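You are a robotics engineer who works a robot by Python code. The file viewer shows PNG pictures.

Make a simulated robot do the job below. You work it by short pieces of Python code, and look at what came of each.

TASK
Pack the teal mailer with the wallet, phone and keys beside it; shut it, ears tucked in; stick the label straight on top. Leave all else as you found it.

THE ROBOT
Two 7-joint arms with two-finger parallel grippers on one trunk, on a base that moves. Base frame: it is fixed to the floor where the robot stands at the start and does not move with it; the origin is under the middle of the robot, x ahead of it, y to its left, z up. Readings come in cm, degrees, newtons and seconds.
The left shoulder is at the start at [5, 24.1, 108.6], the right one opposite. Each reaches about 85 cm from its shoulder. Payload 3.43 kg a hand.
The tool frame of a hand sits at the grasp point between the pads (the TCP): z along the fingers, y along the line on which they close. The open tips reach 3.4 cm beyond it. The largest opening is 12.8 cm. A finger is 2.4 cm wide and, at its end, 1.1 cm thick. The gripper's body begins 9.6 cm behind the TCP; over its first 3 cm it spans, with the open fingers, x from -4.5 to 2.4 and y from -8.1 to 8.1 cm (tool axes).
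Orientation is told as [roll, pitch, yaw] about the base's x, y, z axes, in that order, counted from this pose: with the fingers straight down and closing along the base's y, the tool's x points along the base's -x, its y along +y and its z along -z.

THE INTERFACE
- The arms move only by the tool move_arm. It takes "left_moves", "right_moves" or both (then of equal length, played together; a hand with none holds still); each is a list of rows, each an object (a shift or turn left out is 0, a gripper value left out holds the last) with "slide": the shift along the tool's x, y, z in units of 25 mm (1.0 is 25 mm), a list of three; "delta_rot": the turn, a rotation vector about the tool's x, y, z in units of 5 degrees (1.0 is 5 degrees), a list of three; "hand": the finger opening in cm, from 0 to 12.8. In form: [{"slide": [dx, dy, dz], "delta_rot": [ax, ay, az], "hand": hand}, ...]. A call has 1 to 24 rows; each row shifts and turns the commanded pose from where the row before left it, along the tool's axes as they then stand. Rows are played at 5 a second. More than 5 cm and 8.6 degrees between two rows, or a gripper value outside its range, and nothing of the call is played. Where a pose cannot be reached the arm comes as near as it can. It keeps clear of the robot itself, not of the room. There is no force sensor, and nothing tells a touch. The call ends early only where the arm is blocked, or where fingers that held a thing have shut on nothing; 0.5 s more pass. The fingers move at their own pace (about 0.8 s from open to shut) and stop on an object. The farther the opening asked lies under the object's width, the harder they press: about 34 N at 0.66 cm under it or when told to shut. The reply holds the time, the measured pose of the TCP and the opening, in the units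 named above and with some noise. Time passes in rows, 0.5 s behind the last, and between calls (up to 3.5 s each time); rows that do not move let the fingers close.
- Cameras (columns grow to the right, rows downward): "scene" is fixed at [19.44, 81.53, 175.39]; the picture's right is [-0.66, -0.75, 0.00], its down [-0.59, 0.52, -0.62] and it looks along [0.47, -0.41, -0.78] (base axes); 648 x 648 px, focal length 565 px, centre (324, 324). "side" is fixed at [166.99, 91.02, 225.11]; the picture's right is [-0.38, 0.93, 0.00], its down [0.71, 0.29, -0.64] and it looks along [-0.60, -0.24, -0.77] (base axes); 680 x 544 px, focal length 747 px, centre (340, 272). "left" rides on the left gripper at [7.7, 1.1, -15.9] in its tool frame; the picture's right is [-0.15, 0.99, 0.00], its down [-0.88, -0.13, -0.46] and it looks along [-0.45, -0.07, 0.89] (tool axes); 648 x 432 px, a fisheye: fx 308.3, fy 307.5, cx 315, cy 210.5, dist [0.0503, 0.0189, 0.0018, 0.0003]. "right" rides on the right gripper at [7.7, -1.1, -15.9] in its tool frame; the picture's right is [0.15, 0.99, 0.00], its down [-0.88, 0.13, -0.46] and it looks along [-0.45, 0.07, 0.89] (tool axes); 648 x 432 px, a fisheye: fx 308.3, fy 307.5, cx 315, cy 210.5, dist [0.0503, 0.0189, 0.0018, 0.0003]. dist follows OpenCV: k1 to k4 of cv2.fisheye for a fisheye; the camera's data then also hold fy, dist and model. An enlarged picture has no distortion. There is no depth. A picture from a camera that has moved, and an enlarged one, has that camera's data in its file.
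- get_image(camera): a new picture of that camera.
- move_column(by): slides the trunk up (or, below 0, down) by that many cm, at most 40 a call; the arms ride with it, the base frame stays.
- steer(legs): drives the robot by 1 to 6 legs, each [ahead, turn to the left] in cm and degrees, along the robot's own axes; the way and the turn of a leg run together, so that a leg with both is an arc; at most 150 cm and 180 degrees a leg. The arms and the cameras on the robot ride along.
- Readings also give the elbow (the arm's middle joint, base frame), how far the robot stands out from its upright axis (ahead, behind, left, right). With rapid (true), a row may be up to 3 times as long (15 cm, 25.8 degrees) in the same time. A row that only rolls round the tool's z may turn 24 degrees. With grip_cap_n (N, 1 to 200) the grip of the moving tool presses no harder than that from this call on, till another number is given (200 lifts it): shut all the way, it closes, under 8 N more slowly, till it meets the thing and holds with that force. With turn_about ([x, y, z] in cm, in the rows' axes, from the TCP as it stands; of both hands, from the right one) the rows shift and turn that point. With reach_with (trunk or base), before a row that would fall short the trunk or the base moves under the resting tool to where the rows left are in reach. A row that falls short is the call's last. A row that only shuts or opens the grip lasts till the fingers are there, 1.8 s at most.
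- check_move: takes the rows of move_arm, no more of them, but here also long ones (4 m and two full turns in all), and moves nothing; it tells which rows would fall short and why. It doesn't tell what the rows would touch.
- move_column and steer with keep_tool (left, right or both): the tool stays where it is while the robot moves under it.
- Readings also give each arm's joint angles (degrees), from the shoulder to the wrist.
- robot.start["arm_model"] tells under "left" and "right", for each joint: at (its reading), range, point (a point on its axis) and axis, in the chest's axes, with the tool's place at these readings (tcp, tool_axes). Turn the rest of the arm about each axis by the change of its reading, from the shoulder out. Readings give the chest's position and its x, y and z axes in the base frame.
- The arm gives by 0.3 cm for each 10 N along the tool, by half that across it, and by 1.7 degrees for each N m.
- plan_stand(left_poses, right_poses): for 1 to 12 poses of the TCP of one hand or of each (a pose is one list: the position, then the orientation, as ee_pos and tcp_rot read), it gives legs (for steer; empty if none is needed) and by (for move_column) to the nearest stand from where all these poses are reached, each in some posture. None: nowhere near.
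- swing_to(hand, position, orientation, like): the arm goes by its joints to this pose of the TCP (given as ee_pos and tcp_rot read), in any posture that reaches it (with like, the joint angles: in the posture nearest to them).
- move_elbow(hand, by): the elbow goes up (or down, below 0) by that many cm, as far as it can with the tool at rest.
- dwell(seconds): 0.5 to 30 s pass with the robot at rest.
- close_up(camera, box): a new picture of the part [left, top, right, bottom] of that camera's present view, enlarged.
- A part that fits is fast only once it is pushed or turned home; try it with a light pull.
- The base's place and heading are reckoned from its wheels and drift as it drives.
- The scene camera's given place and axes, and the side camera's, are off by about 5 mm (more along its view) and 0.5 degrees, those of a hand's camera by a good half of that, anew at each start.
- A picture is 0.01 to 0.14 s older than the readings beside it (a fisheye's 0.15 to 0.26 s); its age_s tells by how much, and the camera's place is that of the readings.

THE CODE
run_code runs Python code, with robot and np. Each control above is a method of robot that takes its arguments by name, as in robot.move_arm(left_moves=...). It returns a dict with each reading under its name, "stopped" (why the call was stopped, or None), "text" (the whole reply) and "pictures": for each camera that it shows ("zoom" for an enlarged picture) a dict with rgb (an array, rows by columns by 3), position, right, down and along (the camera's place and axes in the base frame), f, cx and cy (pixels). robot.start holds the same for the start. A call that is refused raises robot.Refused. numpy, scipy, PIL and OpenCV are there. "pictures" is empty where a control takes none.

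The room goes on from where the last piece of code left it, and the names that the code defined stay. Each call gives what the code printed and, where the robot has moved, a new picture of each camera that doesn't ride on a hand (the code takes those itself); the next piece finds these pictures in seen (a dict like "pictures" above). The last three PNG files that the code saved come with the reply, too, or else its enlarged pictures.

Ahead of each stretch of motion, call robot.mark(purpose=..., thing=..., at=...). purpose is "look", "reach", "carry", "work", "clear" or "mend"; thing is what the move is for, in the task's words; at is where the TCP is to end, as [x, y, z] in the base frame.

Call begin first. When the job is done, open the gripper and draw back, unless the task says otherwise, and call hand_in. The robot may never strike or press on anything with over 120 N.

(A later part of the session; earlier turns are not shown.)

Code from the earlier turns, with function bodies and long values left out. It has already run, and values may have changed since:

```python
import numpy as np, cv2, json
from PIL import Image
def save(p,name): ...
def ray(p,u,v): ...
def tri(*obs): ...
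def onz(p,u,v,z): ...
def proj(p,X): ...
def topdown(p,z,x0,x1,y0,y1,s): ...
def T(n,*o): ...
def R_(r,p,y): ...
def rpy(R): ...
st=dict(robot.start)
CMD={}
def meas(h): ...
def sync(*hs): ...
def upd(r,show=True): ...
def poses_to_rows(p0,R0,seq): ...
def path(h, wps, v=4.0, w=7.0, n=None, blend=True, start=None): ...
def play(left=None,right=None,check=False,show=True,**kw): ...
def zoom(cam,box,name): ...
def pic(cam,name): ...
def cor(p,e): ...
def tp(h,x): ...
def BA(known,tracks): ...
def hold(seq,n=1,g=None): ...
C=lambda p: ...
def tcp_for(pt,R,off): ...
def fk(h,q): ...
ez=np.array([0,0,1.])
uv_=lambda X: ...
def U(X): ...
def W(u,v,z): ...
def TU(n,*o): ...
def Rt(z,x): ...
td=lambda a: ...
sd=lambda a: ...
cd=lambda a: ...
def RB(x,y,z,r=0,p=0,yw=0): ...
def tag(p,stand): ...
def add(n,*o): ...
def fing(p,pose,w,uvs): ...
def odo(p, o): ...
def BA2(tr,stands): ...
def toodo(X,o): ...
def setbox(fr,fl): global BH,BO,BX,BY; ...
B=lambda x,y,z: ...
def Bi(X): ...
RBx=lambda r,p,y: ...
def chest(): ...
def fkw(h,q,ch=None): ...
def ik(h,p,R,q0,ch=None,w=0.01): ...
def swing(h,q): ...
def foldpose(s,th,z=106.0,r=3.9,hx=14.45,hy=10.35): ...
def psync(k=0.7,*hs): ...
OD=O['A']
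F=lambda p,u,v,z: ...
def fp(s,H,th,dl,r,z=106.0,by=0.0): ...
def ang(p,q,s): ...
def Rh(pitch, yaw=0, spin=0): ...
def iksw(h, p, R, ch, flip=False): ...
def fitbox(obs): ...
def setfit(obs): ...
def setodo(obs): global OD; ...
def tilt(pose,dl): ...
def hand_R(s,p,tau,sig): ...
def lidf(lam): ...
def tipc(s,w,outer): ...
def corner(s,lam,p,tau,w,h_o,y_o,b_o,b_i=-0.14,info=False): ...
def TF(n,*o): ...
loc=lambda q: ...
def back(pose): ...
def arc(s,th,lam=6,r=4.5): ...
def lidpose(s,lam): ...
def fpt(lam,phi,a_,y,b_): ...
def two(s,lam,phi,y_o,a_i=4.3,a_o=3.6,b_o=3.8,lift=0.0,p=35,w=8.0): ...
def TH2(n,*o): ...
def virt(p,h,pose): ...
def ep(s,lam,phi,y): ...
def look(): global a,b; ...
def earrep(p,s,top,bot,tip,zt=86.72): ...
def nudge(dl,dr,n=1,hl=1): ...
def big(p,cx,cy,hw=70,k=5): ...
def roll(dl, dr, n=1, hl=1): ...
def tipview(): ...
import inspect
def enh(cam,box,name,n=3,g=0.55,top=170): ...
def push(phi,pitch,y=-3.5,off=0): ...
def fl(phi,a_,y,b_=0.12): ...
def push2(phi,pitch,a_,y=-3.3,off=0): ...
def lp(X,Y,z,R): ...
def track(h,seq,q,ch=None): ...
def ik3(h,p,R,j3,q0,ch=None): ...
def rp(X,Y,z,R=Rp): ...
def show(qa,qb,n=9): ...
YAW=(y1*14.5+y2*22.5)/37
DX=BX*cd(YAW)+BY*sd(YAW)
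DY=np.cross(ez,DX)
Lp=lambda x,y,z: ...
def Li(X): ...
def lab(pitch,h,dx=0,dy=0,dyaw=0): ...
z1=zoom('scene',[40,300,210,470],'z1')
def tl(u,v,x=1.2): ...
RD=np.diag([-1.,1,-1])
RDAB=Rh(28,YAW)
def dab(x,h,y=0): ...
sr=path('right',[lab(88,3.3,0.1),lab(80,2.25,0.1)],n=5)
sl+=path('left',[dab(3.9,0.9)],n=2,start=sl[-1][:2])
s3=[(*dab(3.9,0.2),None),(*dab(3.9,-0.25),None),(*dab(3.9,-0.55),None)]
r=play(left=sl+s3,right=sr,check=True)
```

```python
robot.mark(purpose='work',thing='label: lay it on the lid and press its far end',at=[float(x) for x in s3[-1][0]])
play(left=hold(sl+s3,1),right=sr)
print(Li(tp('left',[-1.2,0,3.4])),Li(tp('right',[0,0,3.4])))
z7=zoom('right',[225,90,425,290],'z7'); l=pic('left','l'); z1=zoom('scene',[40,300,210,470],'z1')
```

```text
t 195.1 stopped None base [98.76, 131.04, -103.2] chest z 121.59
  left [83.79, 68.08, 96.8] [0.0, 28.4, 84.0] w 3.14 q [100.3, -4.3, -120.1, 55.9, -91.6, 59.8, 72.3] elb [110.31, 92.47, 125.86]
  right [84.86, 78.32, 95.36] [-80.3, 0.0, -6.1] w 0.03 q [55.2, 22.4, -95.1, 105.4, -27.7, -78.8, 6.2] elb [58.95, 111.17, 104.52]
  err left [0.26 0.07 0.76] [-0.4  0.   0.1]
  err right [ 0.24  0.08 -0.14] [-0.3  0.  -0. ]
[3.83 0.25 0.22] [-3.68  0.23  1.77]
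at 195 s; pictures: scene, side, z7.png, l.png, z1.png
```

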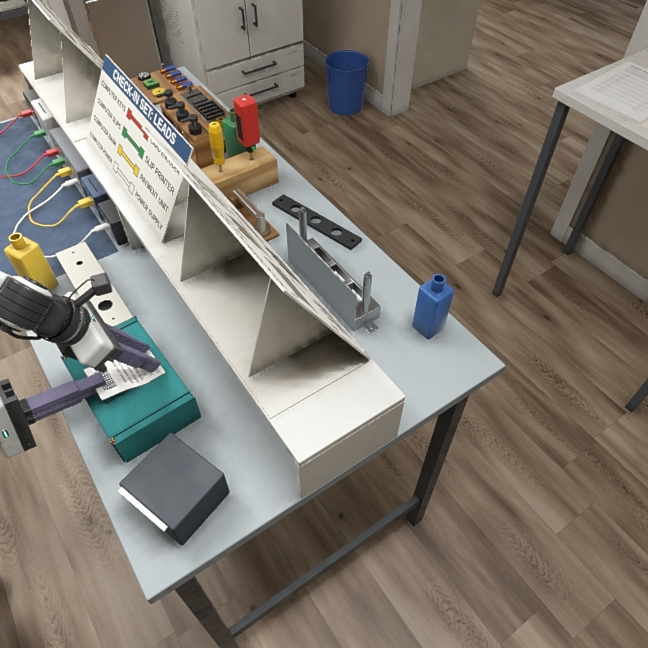

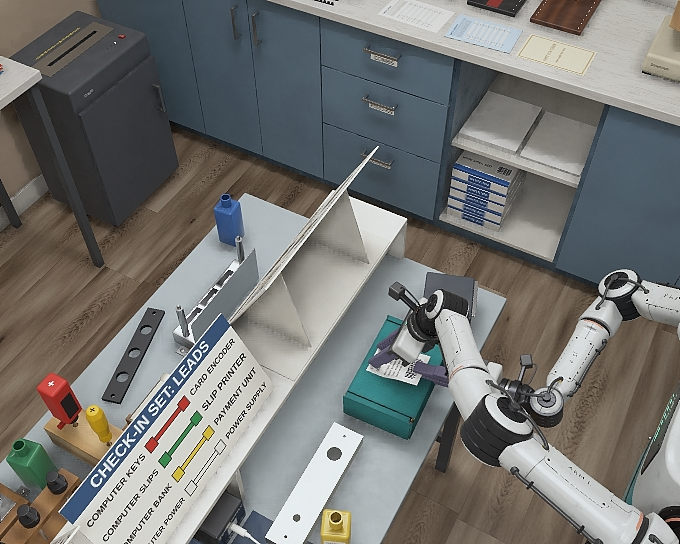

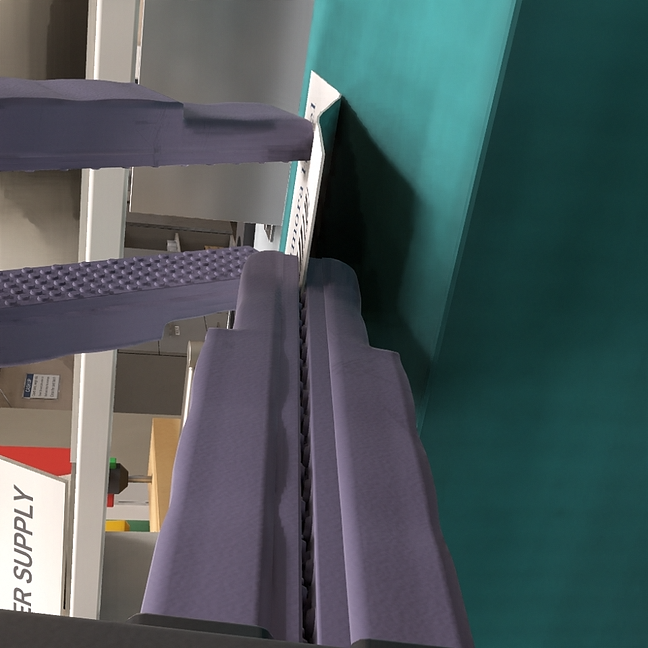

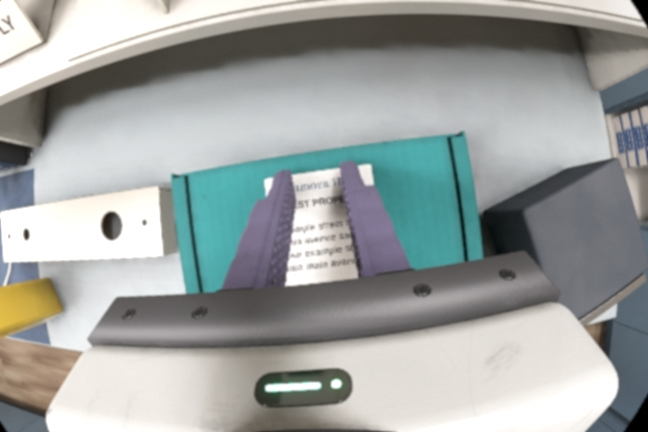

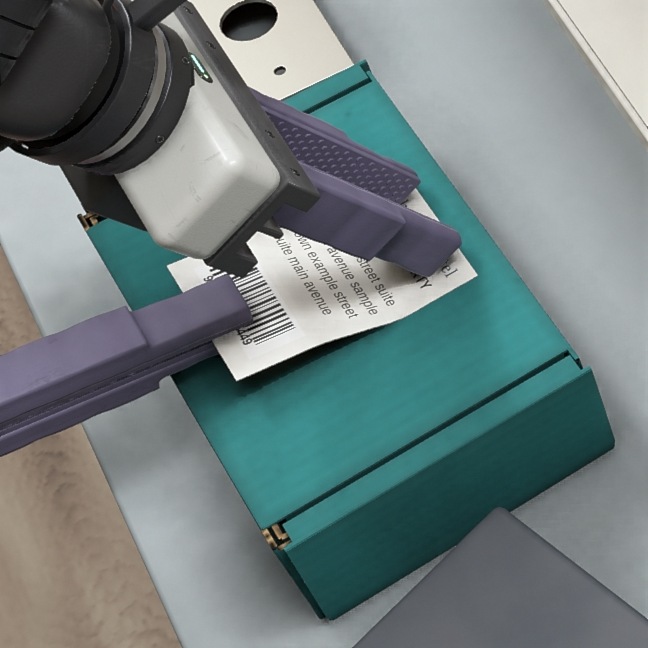

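```python
print(Li(toodo(onz(C(z1),477,277,93.0),OD)),Li(toodo(onz(C(z1),236,381,95.1),OD)),Li(toodo(onz(C(z1),167,266,95.1),OD)))
pr,Rr=CMD['right']
sr=[(pr+ez*0.12,Rr,1.3)]+[(pr+ez*0.2,Rr,None)]*2
sr+=path('right',[(pr+ez*0.3-DX*4.5,)],n=4,start=sr[-1][:2])
Re=Rh(78,YAW+14,-90)
sr+=path('right',[(tcp_for(Lp(-16,-12,4),Re,[0,0,3.4]),Re,6.0)],v=3.5,start=sr[-1][:2])
r=play(right=sr,check=True)
if 'every row' in r['text']:
    robot.mark(purpose='clear',thing='label',at=[float(x) for x in sr[-1][0]])
    play(right=sr)
    z7=zoom('right',[215,40,435,260],'z7'); l=pic('left','l'); z1=zoom('scene',[40,300,210,470],'z1')
```

```text
[ 5.8  -3.88 -0.02] [-5.33 -3.94  2.08] [-5.29  3.63  2.08]
every row is in reach
t 198.7 stopped None base [98.76, 131.04, -103.2] chest z 121.54
  left [83.78, 68.08, 96.79] [-0.1, 28.6, 84.0] w 3.14 q [100.3, -4.4, -120.1, 55.9, -91.6, 59.8, 72.3] elb [110.31, 92.47, 125.86]
  right [73.3, 91.74, 97.94] [-78.0, 0.0, 7.8] w 6.0 q [57.3, 65.9, -104.6, 136.8, -40.6, -57.1, 13.9] elb [45.07, 126.6, 113.45]
  err right [ 0.1  -0.09  0.21] [-0.   0.  -0.1]
at 199 s; pictures: scene, side, z7.png, l.png, z1.png
```

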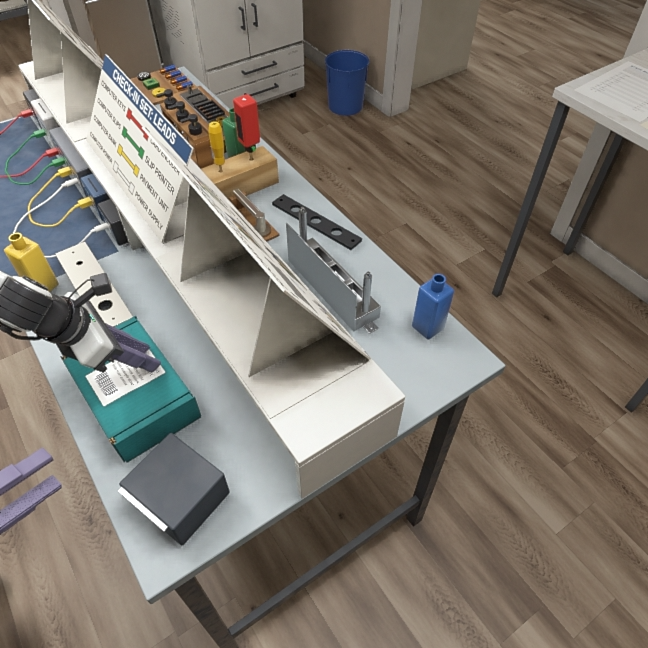

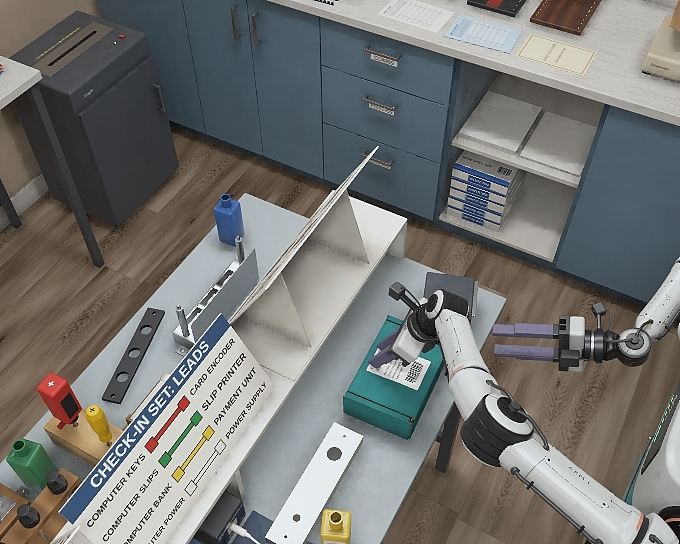

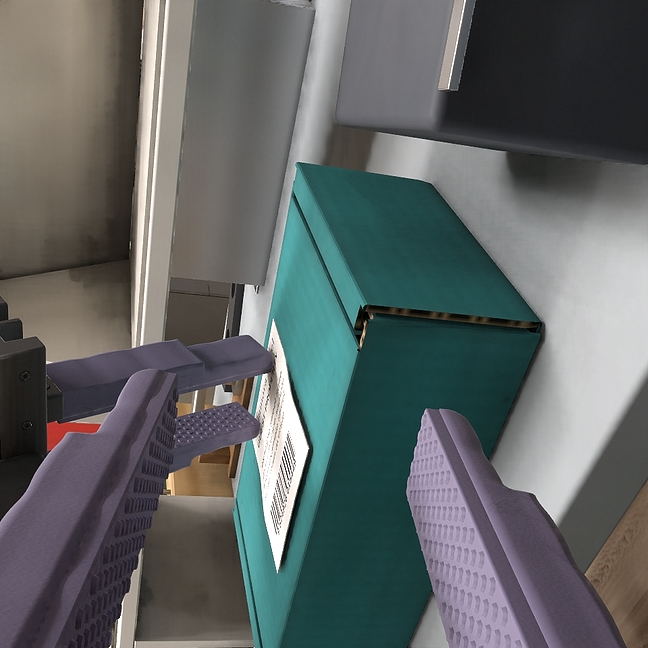

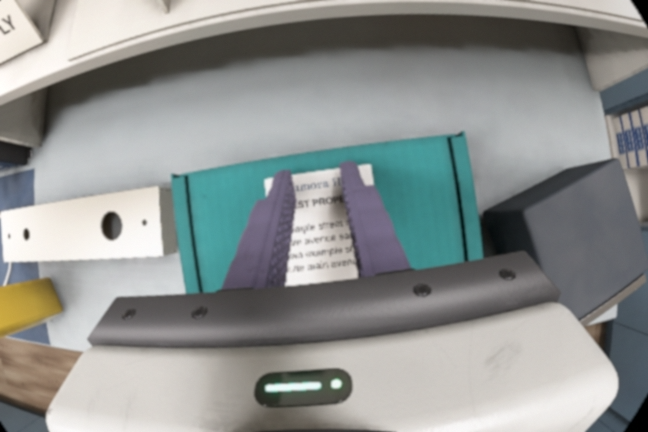

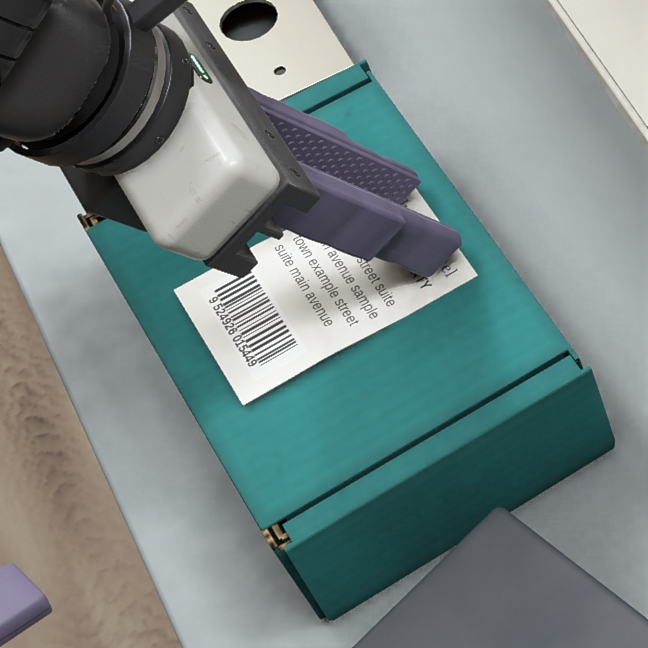

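```python
sl=[]
for x0,x1 in ((3.9,0.0),(0.0,-4.1)):
    m=(x0+x1)/2
    sl+=[(*dab(x,h,-0.2),None) for x,h in ((x0,0.7),(m+0.7,1.5),(x1+0.3,1.2),(x1,0.35),(x1,-0.2),(x1,-0.5),(x1,-0.5),(x1,-0.5),(x1,-0.5))]
sl=sl[:-2]
robot.mark(purpose='work',thing='label: press it down on the lid',at=[float(x) for x in sl[-1][0]])
play(left=sl)
print(Li(tp('left',[-1.2,0,3.4])))
z7=zoom('right',[245,130,365,250],'z7'); zl=zoom('left',[170,50,470,250],'zl'); z1=zoom('scene',[40,300,210,470],'z1')
```

```text
t 202.0 stopped None base [98.76, 131.04, -103.2] chest z 121.54
  left [84.4, 75.96, 96.78] [-0.1, 28.6, 84.1] w 3.2 q [107.9, -1.5, -122.5, 78.7, -95.6, 60.2, 91.4] elb [111.94, 92.73, 130.08]
  right [73.2, 91.73, 97.93] [-78.0, 0.0, 7.8] w 6.0 q [57.3, 66.0, -104.5, 136.7, -40.7, -57.0, 14.0] elb [45.07, 126.6, 113.45]
  err left [ 0.22 -0.03  0.69] [-0.6 -0.   0.2]
[-4.06  0.03  0.2 ]
at 202 s; pictures: scene, side, z7.png, zl.png, z1.png
```

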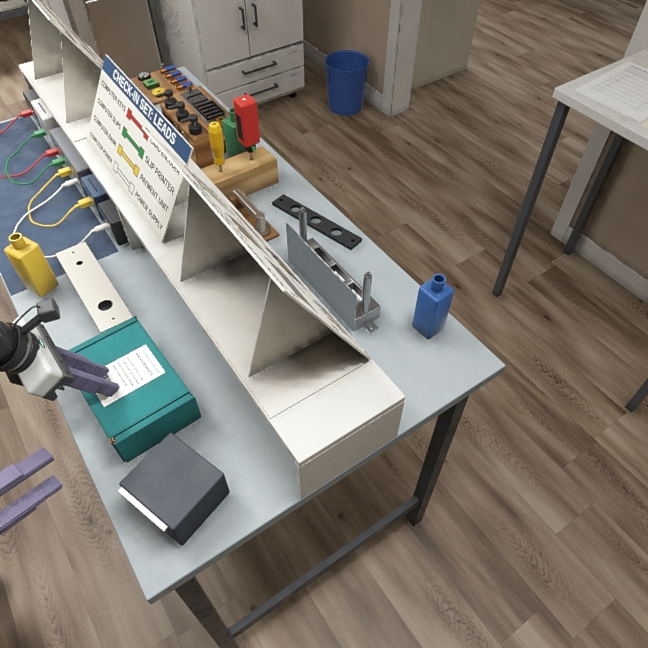

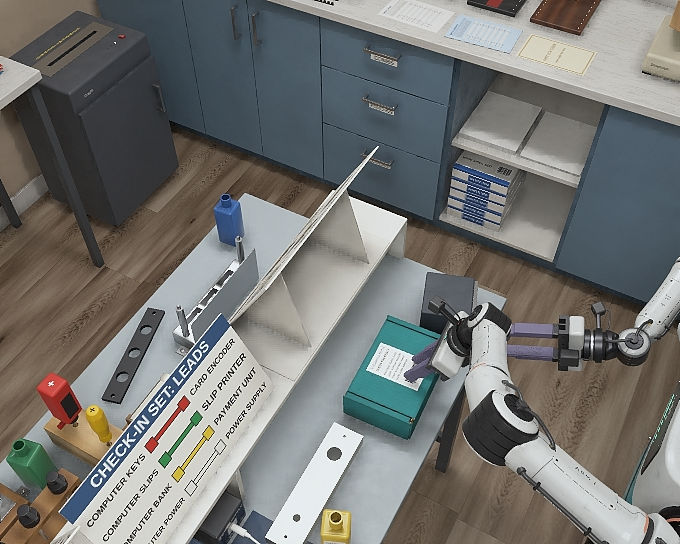

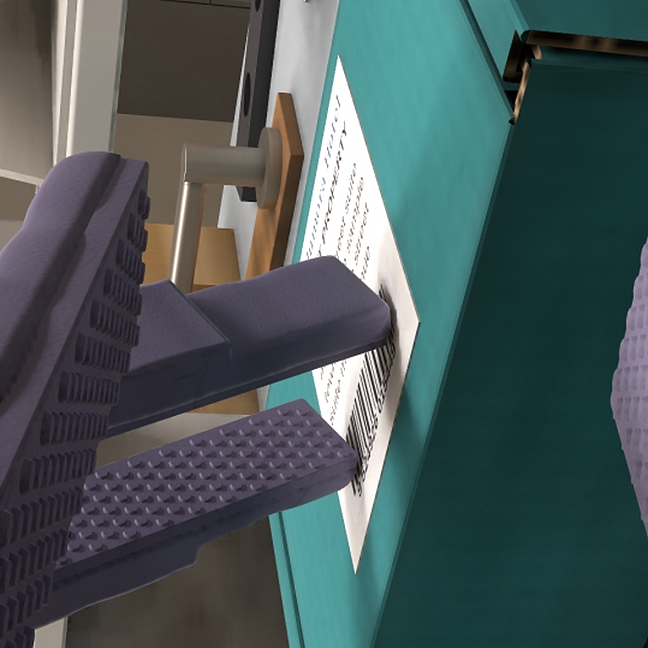

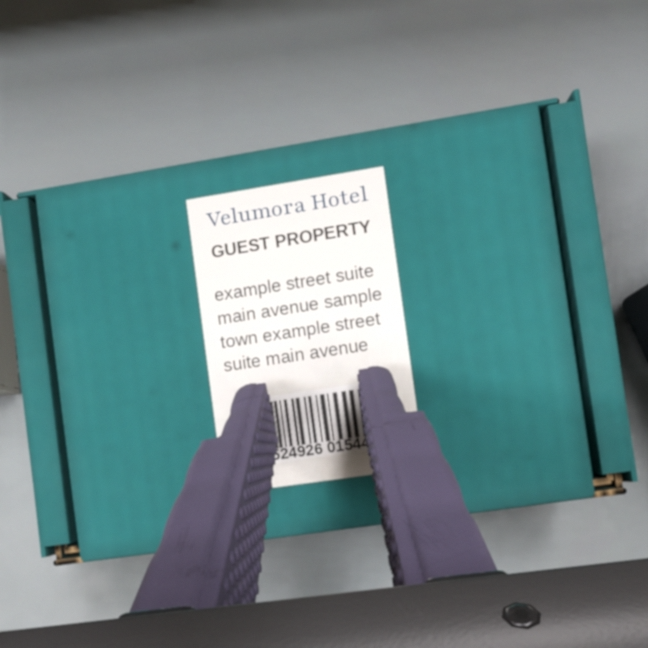

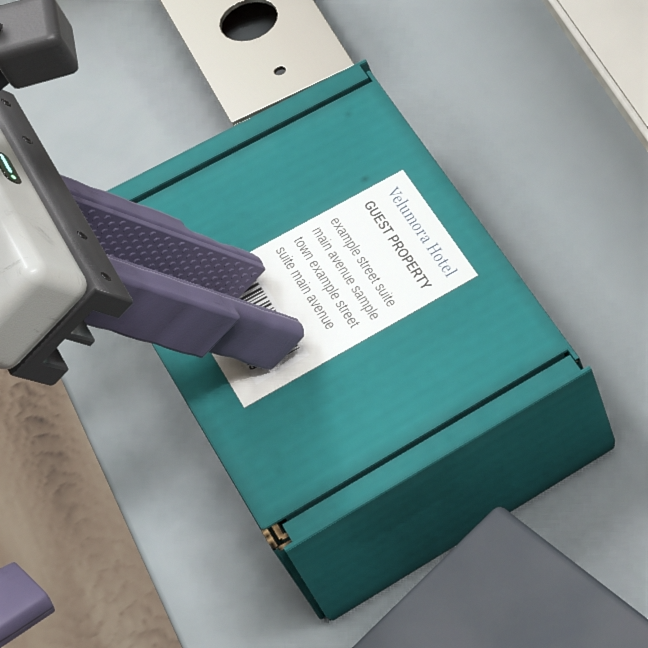

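```python
Rf=Rh(30,YAW-12)
sl=[(*dab(-4.1,0.8,-0.2),None)]
sl+=path('left',[(*dab(-5,3.5,0.5),None),(tcp_for(Lp(-13,12,11),Rf,[0,0,3.4]),Rf,8.0)],v=3.5,start=sl[-1][:2])
r=play(left=sl,check=True)
if 'every row' in r['text']:
    robot.mark(purpose='clear',thing='label and teal mailer',at=[float(x) for x in sl[-1][0]])
    play(left=sl)
    z7=zoom('right',[245,100,425,280],'z7'); z2=zoom('side',[330,300,490,445],'z2'); z1=zoom('scene',[40,300,210,470],'z1')
```

```text
every row is in reach
t 204.2 stopped None base [98.75, 131.03, -103.2] chest z 121.62
  left [97.68, 84.79, 106.98] [-0.2, 30.2, 72.1] w 7.98 q [130.0, 28.3, -120.2, 123.1, -97.0, 61.7, 90.0] elb [128.91, 96.71, 139.03]
  right [73.25, 91.57, 97.81] [-77.9, 0.0, 7.8] w 6.0 q [57.3, 66.0, -104.5, 136.7, -40.7, -57.0, 14.1] elb [45.07, 126.6, 113.45]
  err left [-0.05  0.17  0.02] [-0.2 -0.1  0.3]
at 204 s; pictures: scene, side, z7.png, z2.png, z1.png
```

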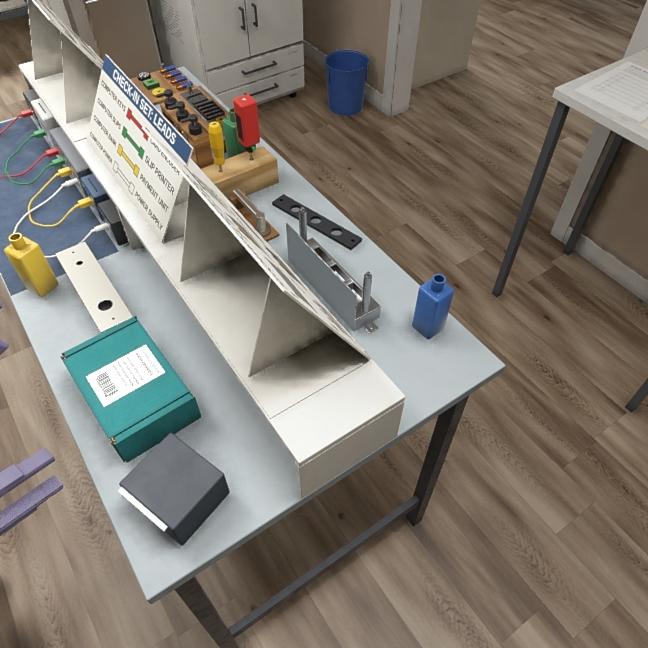

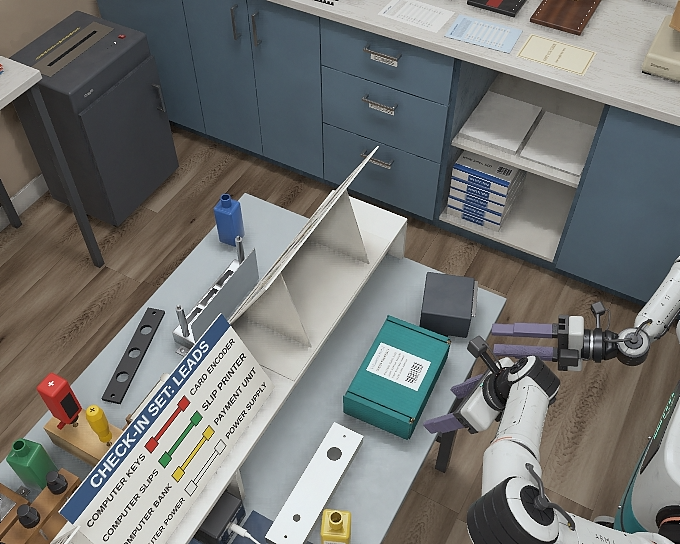

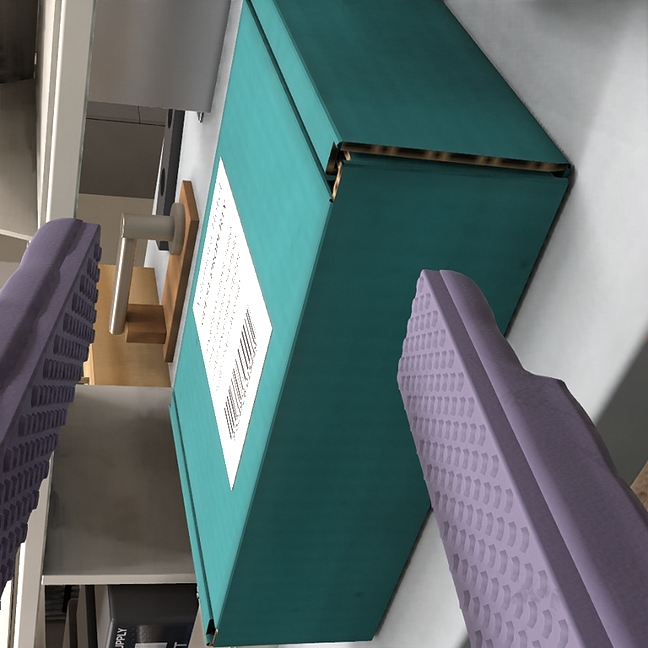

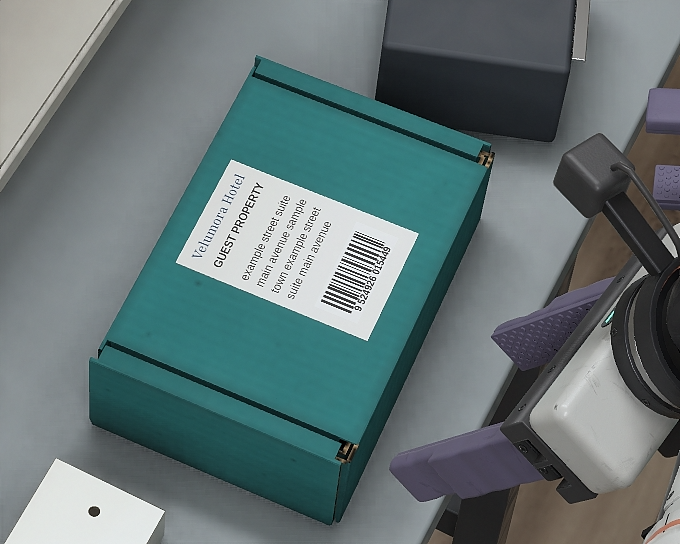

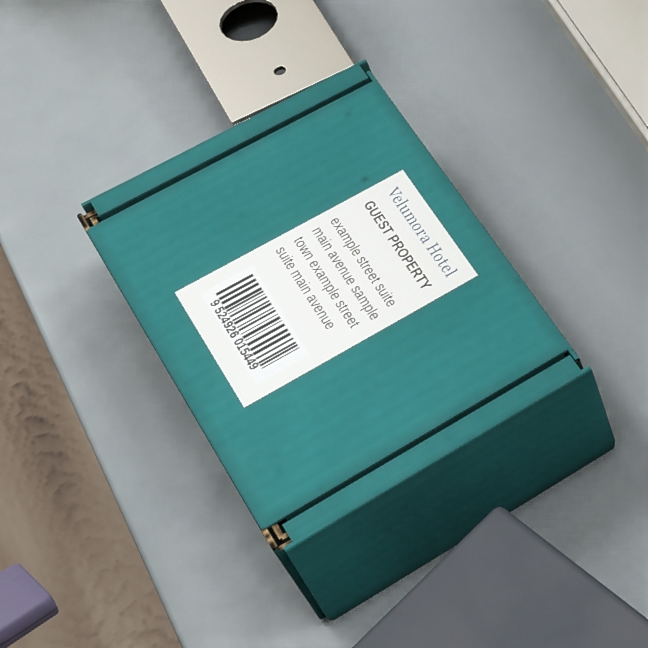

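```python
Q=[TF('TL',(z1,402,170),(z2,176,262)),TF('TR',(z1,478,275),(z2,231,160)),TF('BL',(z1,175,292),(z2,368,340)),TF('BR',(z1,244,407),(z2,419,234))]
for X in Q: print(Li(X))
d=Q[0]+Q[1]-Q[2]-Q[3]; print('angle to box',np.degrees(np.arctan2(d@DY,d@DX)).round(2),'centre',Li(np.mean(Q,0)))
for cam in ('scene','side'):
    now=robot.get_image(camera=cam)['pictures'][cam]['rgb']
    Image.fromarray(np.hstack([robot.start['pictures'][cam]['rgb'],now])).save(cam+'_cmp.png')
zl=zoom('left',[270,0,530,200],'zl')
```

```text
TL [14.15  4.33 93.09] 0.02
TR [14.56 -3.26 93.02] 0.01
BL [ 2.75  3.75 93.06] 0.0
BR [ 3.11 -3.83 93.01] 0.01
[5.87 3.78 0.07]
[ 5.89 -3.82 -0.  ]
[-5.55  3.78  0.04]
[-5.57 -3.81 -0.01]
angle to box -0.03 centre [ 0.16 -0.02  0.02]
at 204 s; pictures: scene_cmp.png, side_cmp.png, zl.png
```

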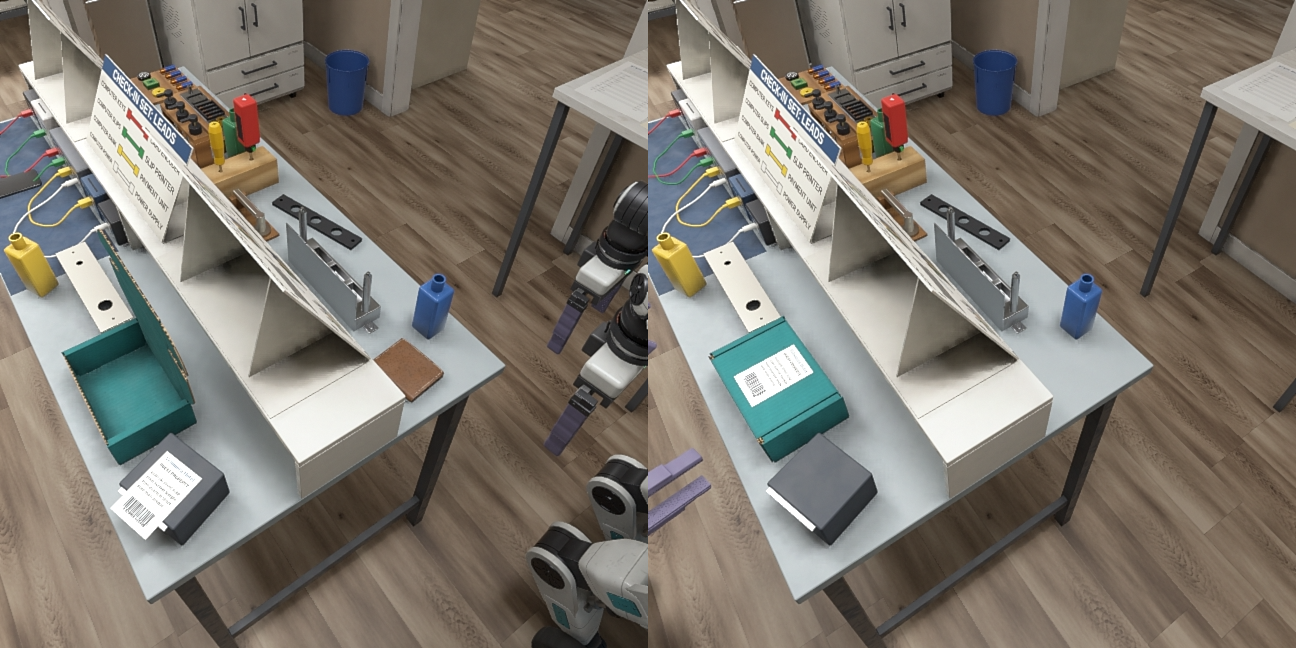

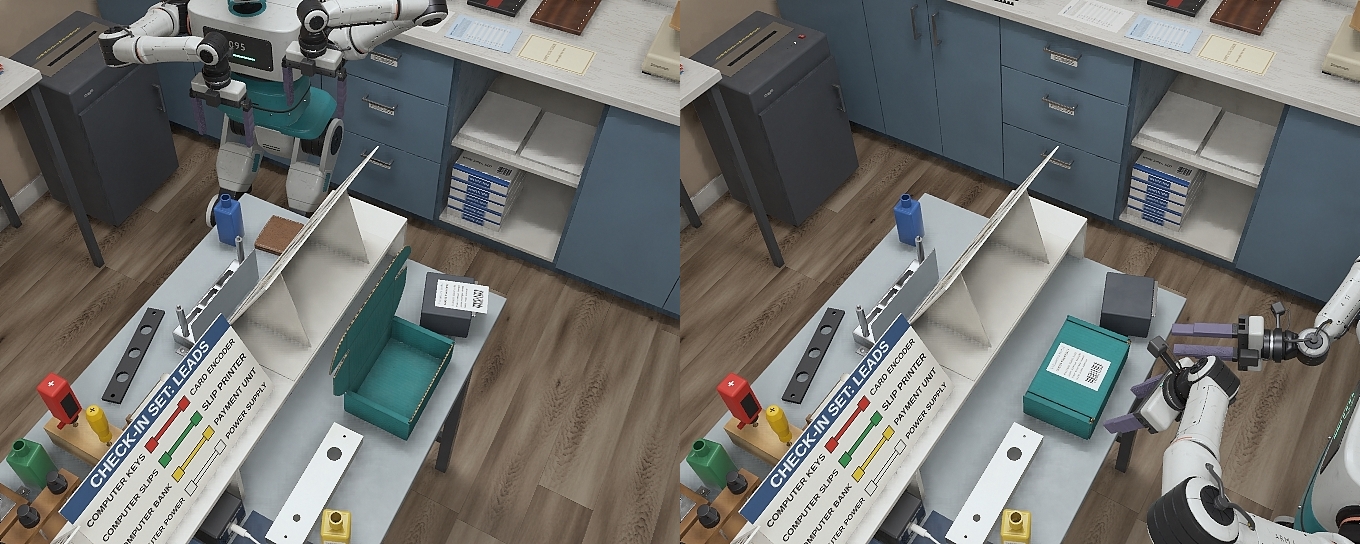

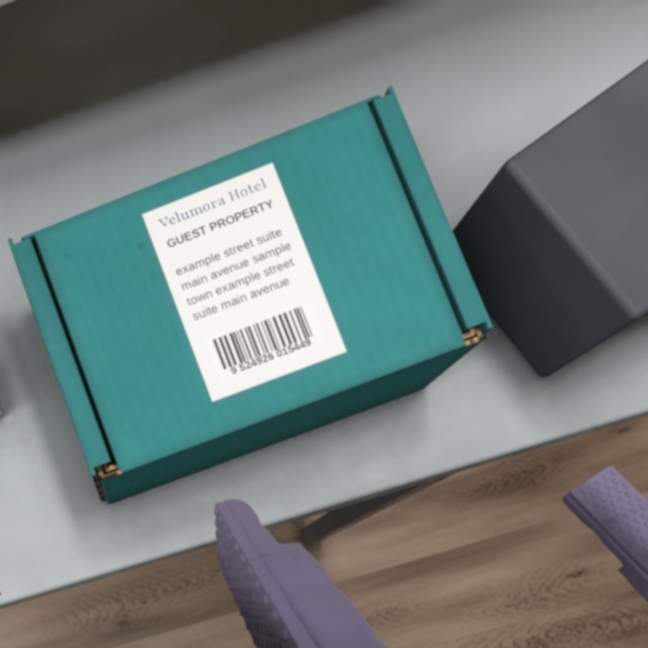

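Request:
hand_in()

```text
Handed in.
```

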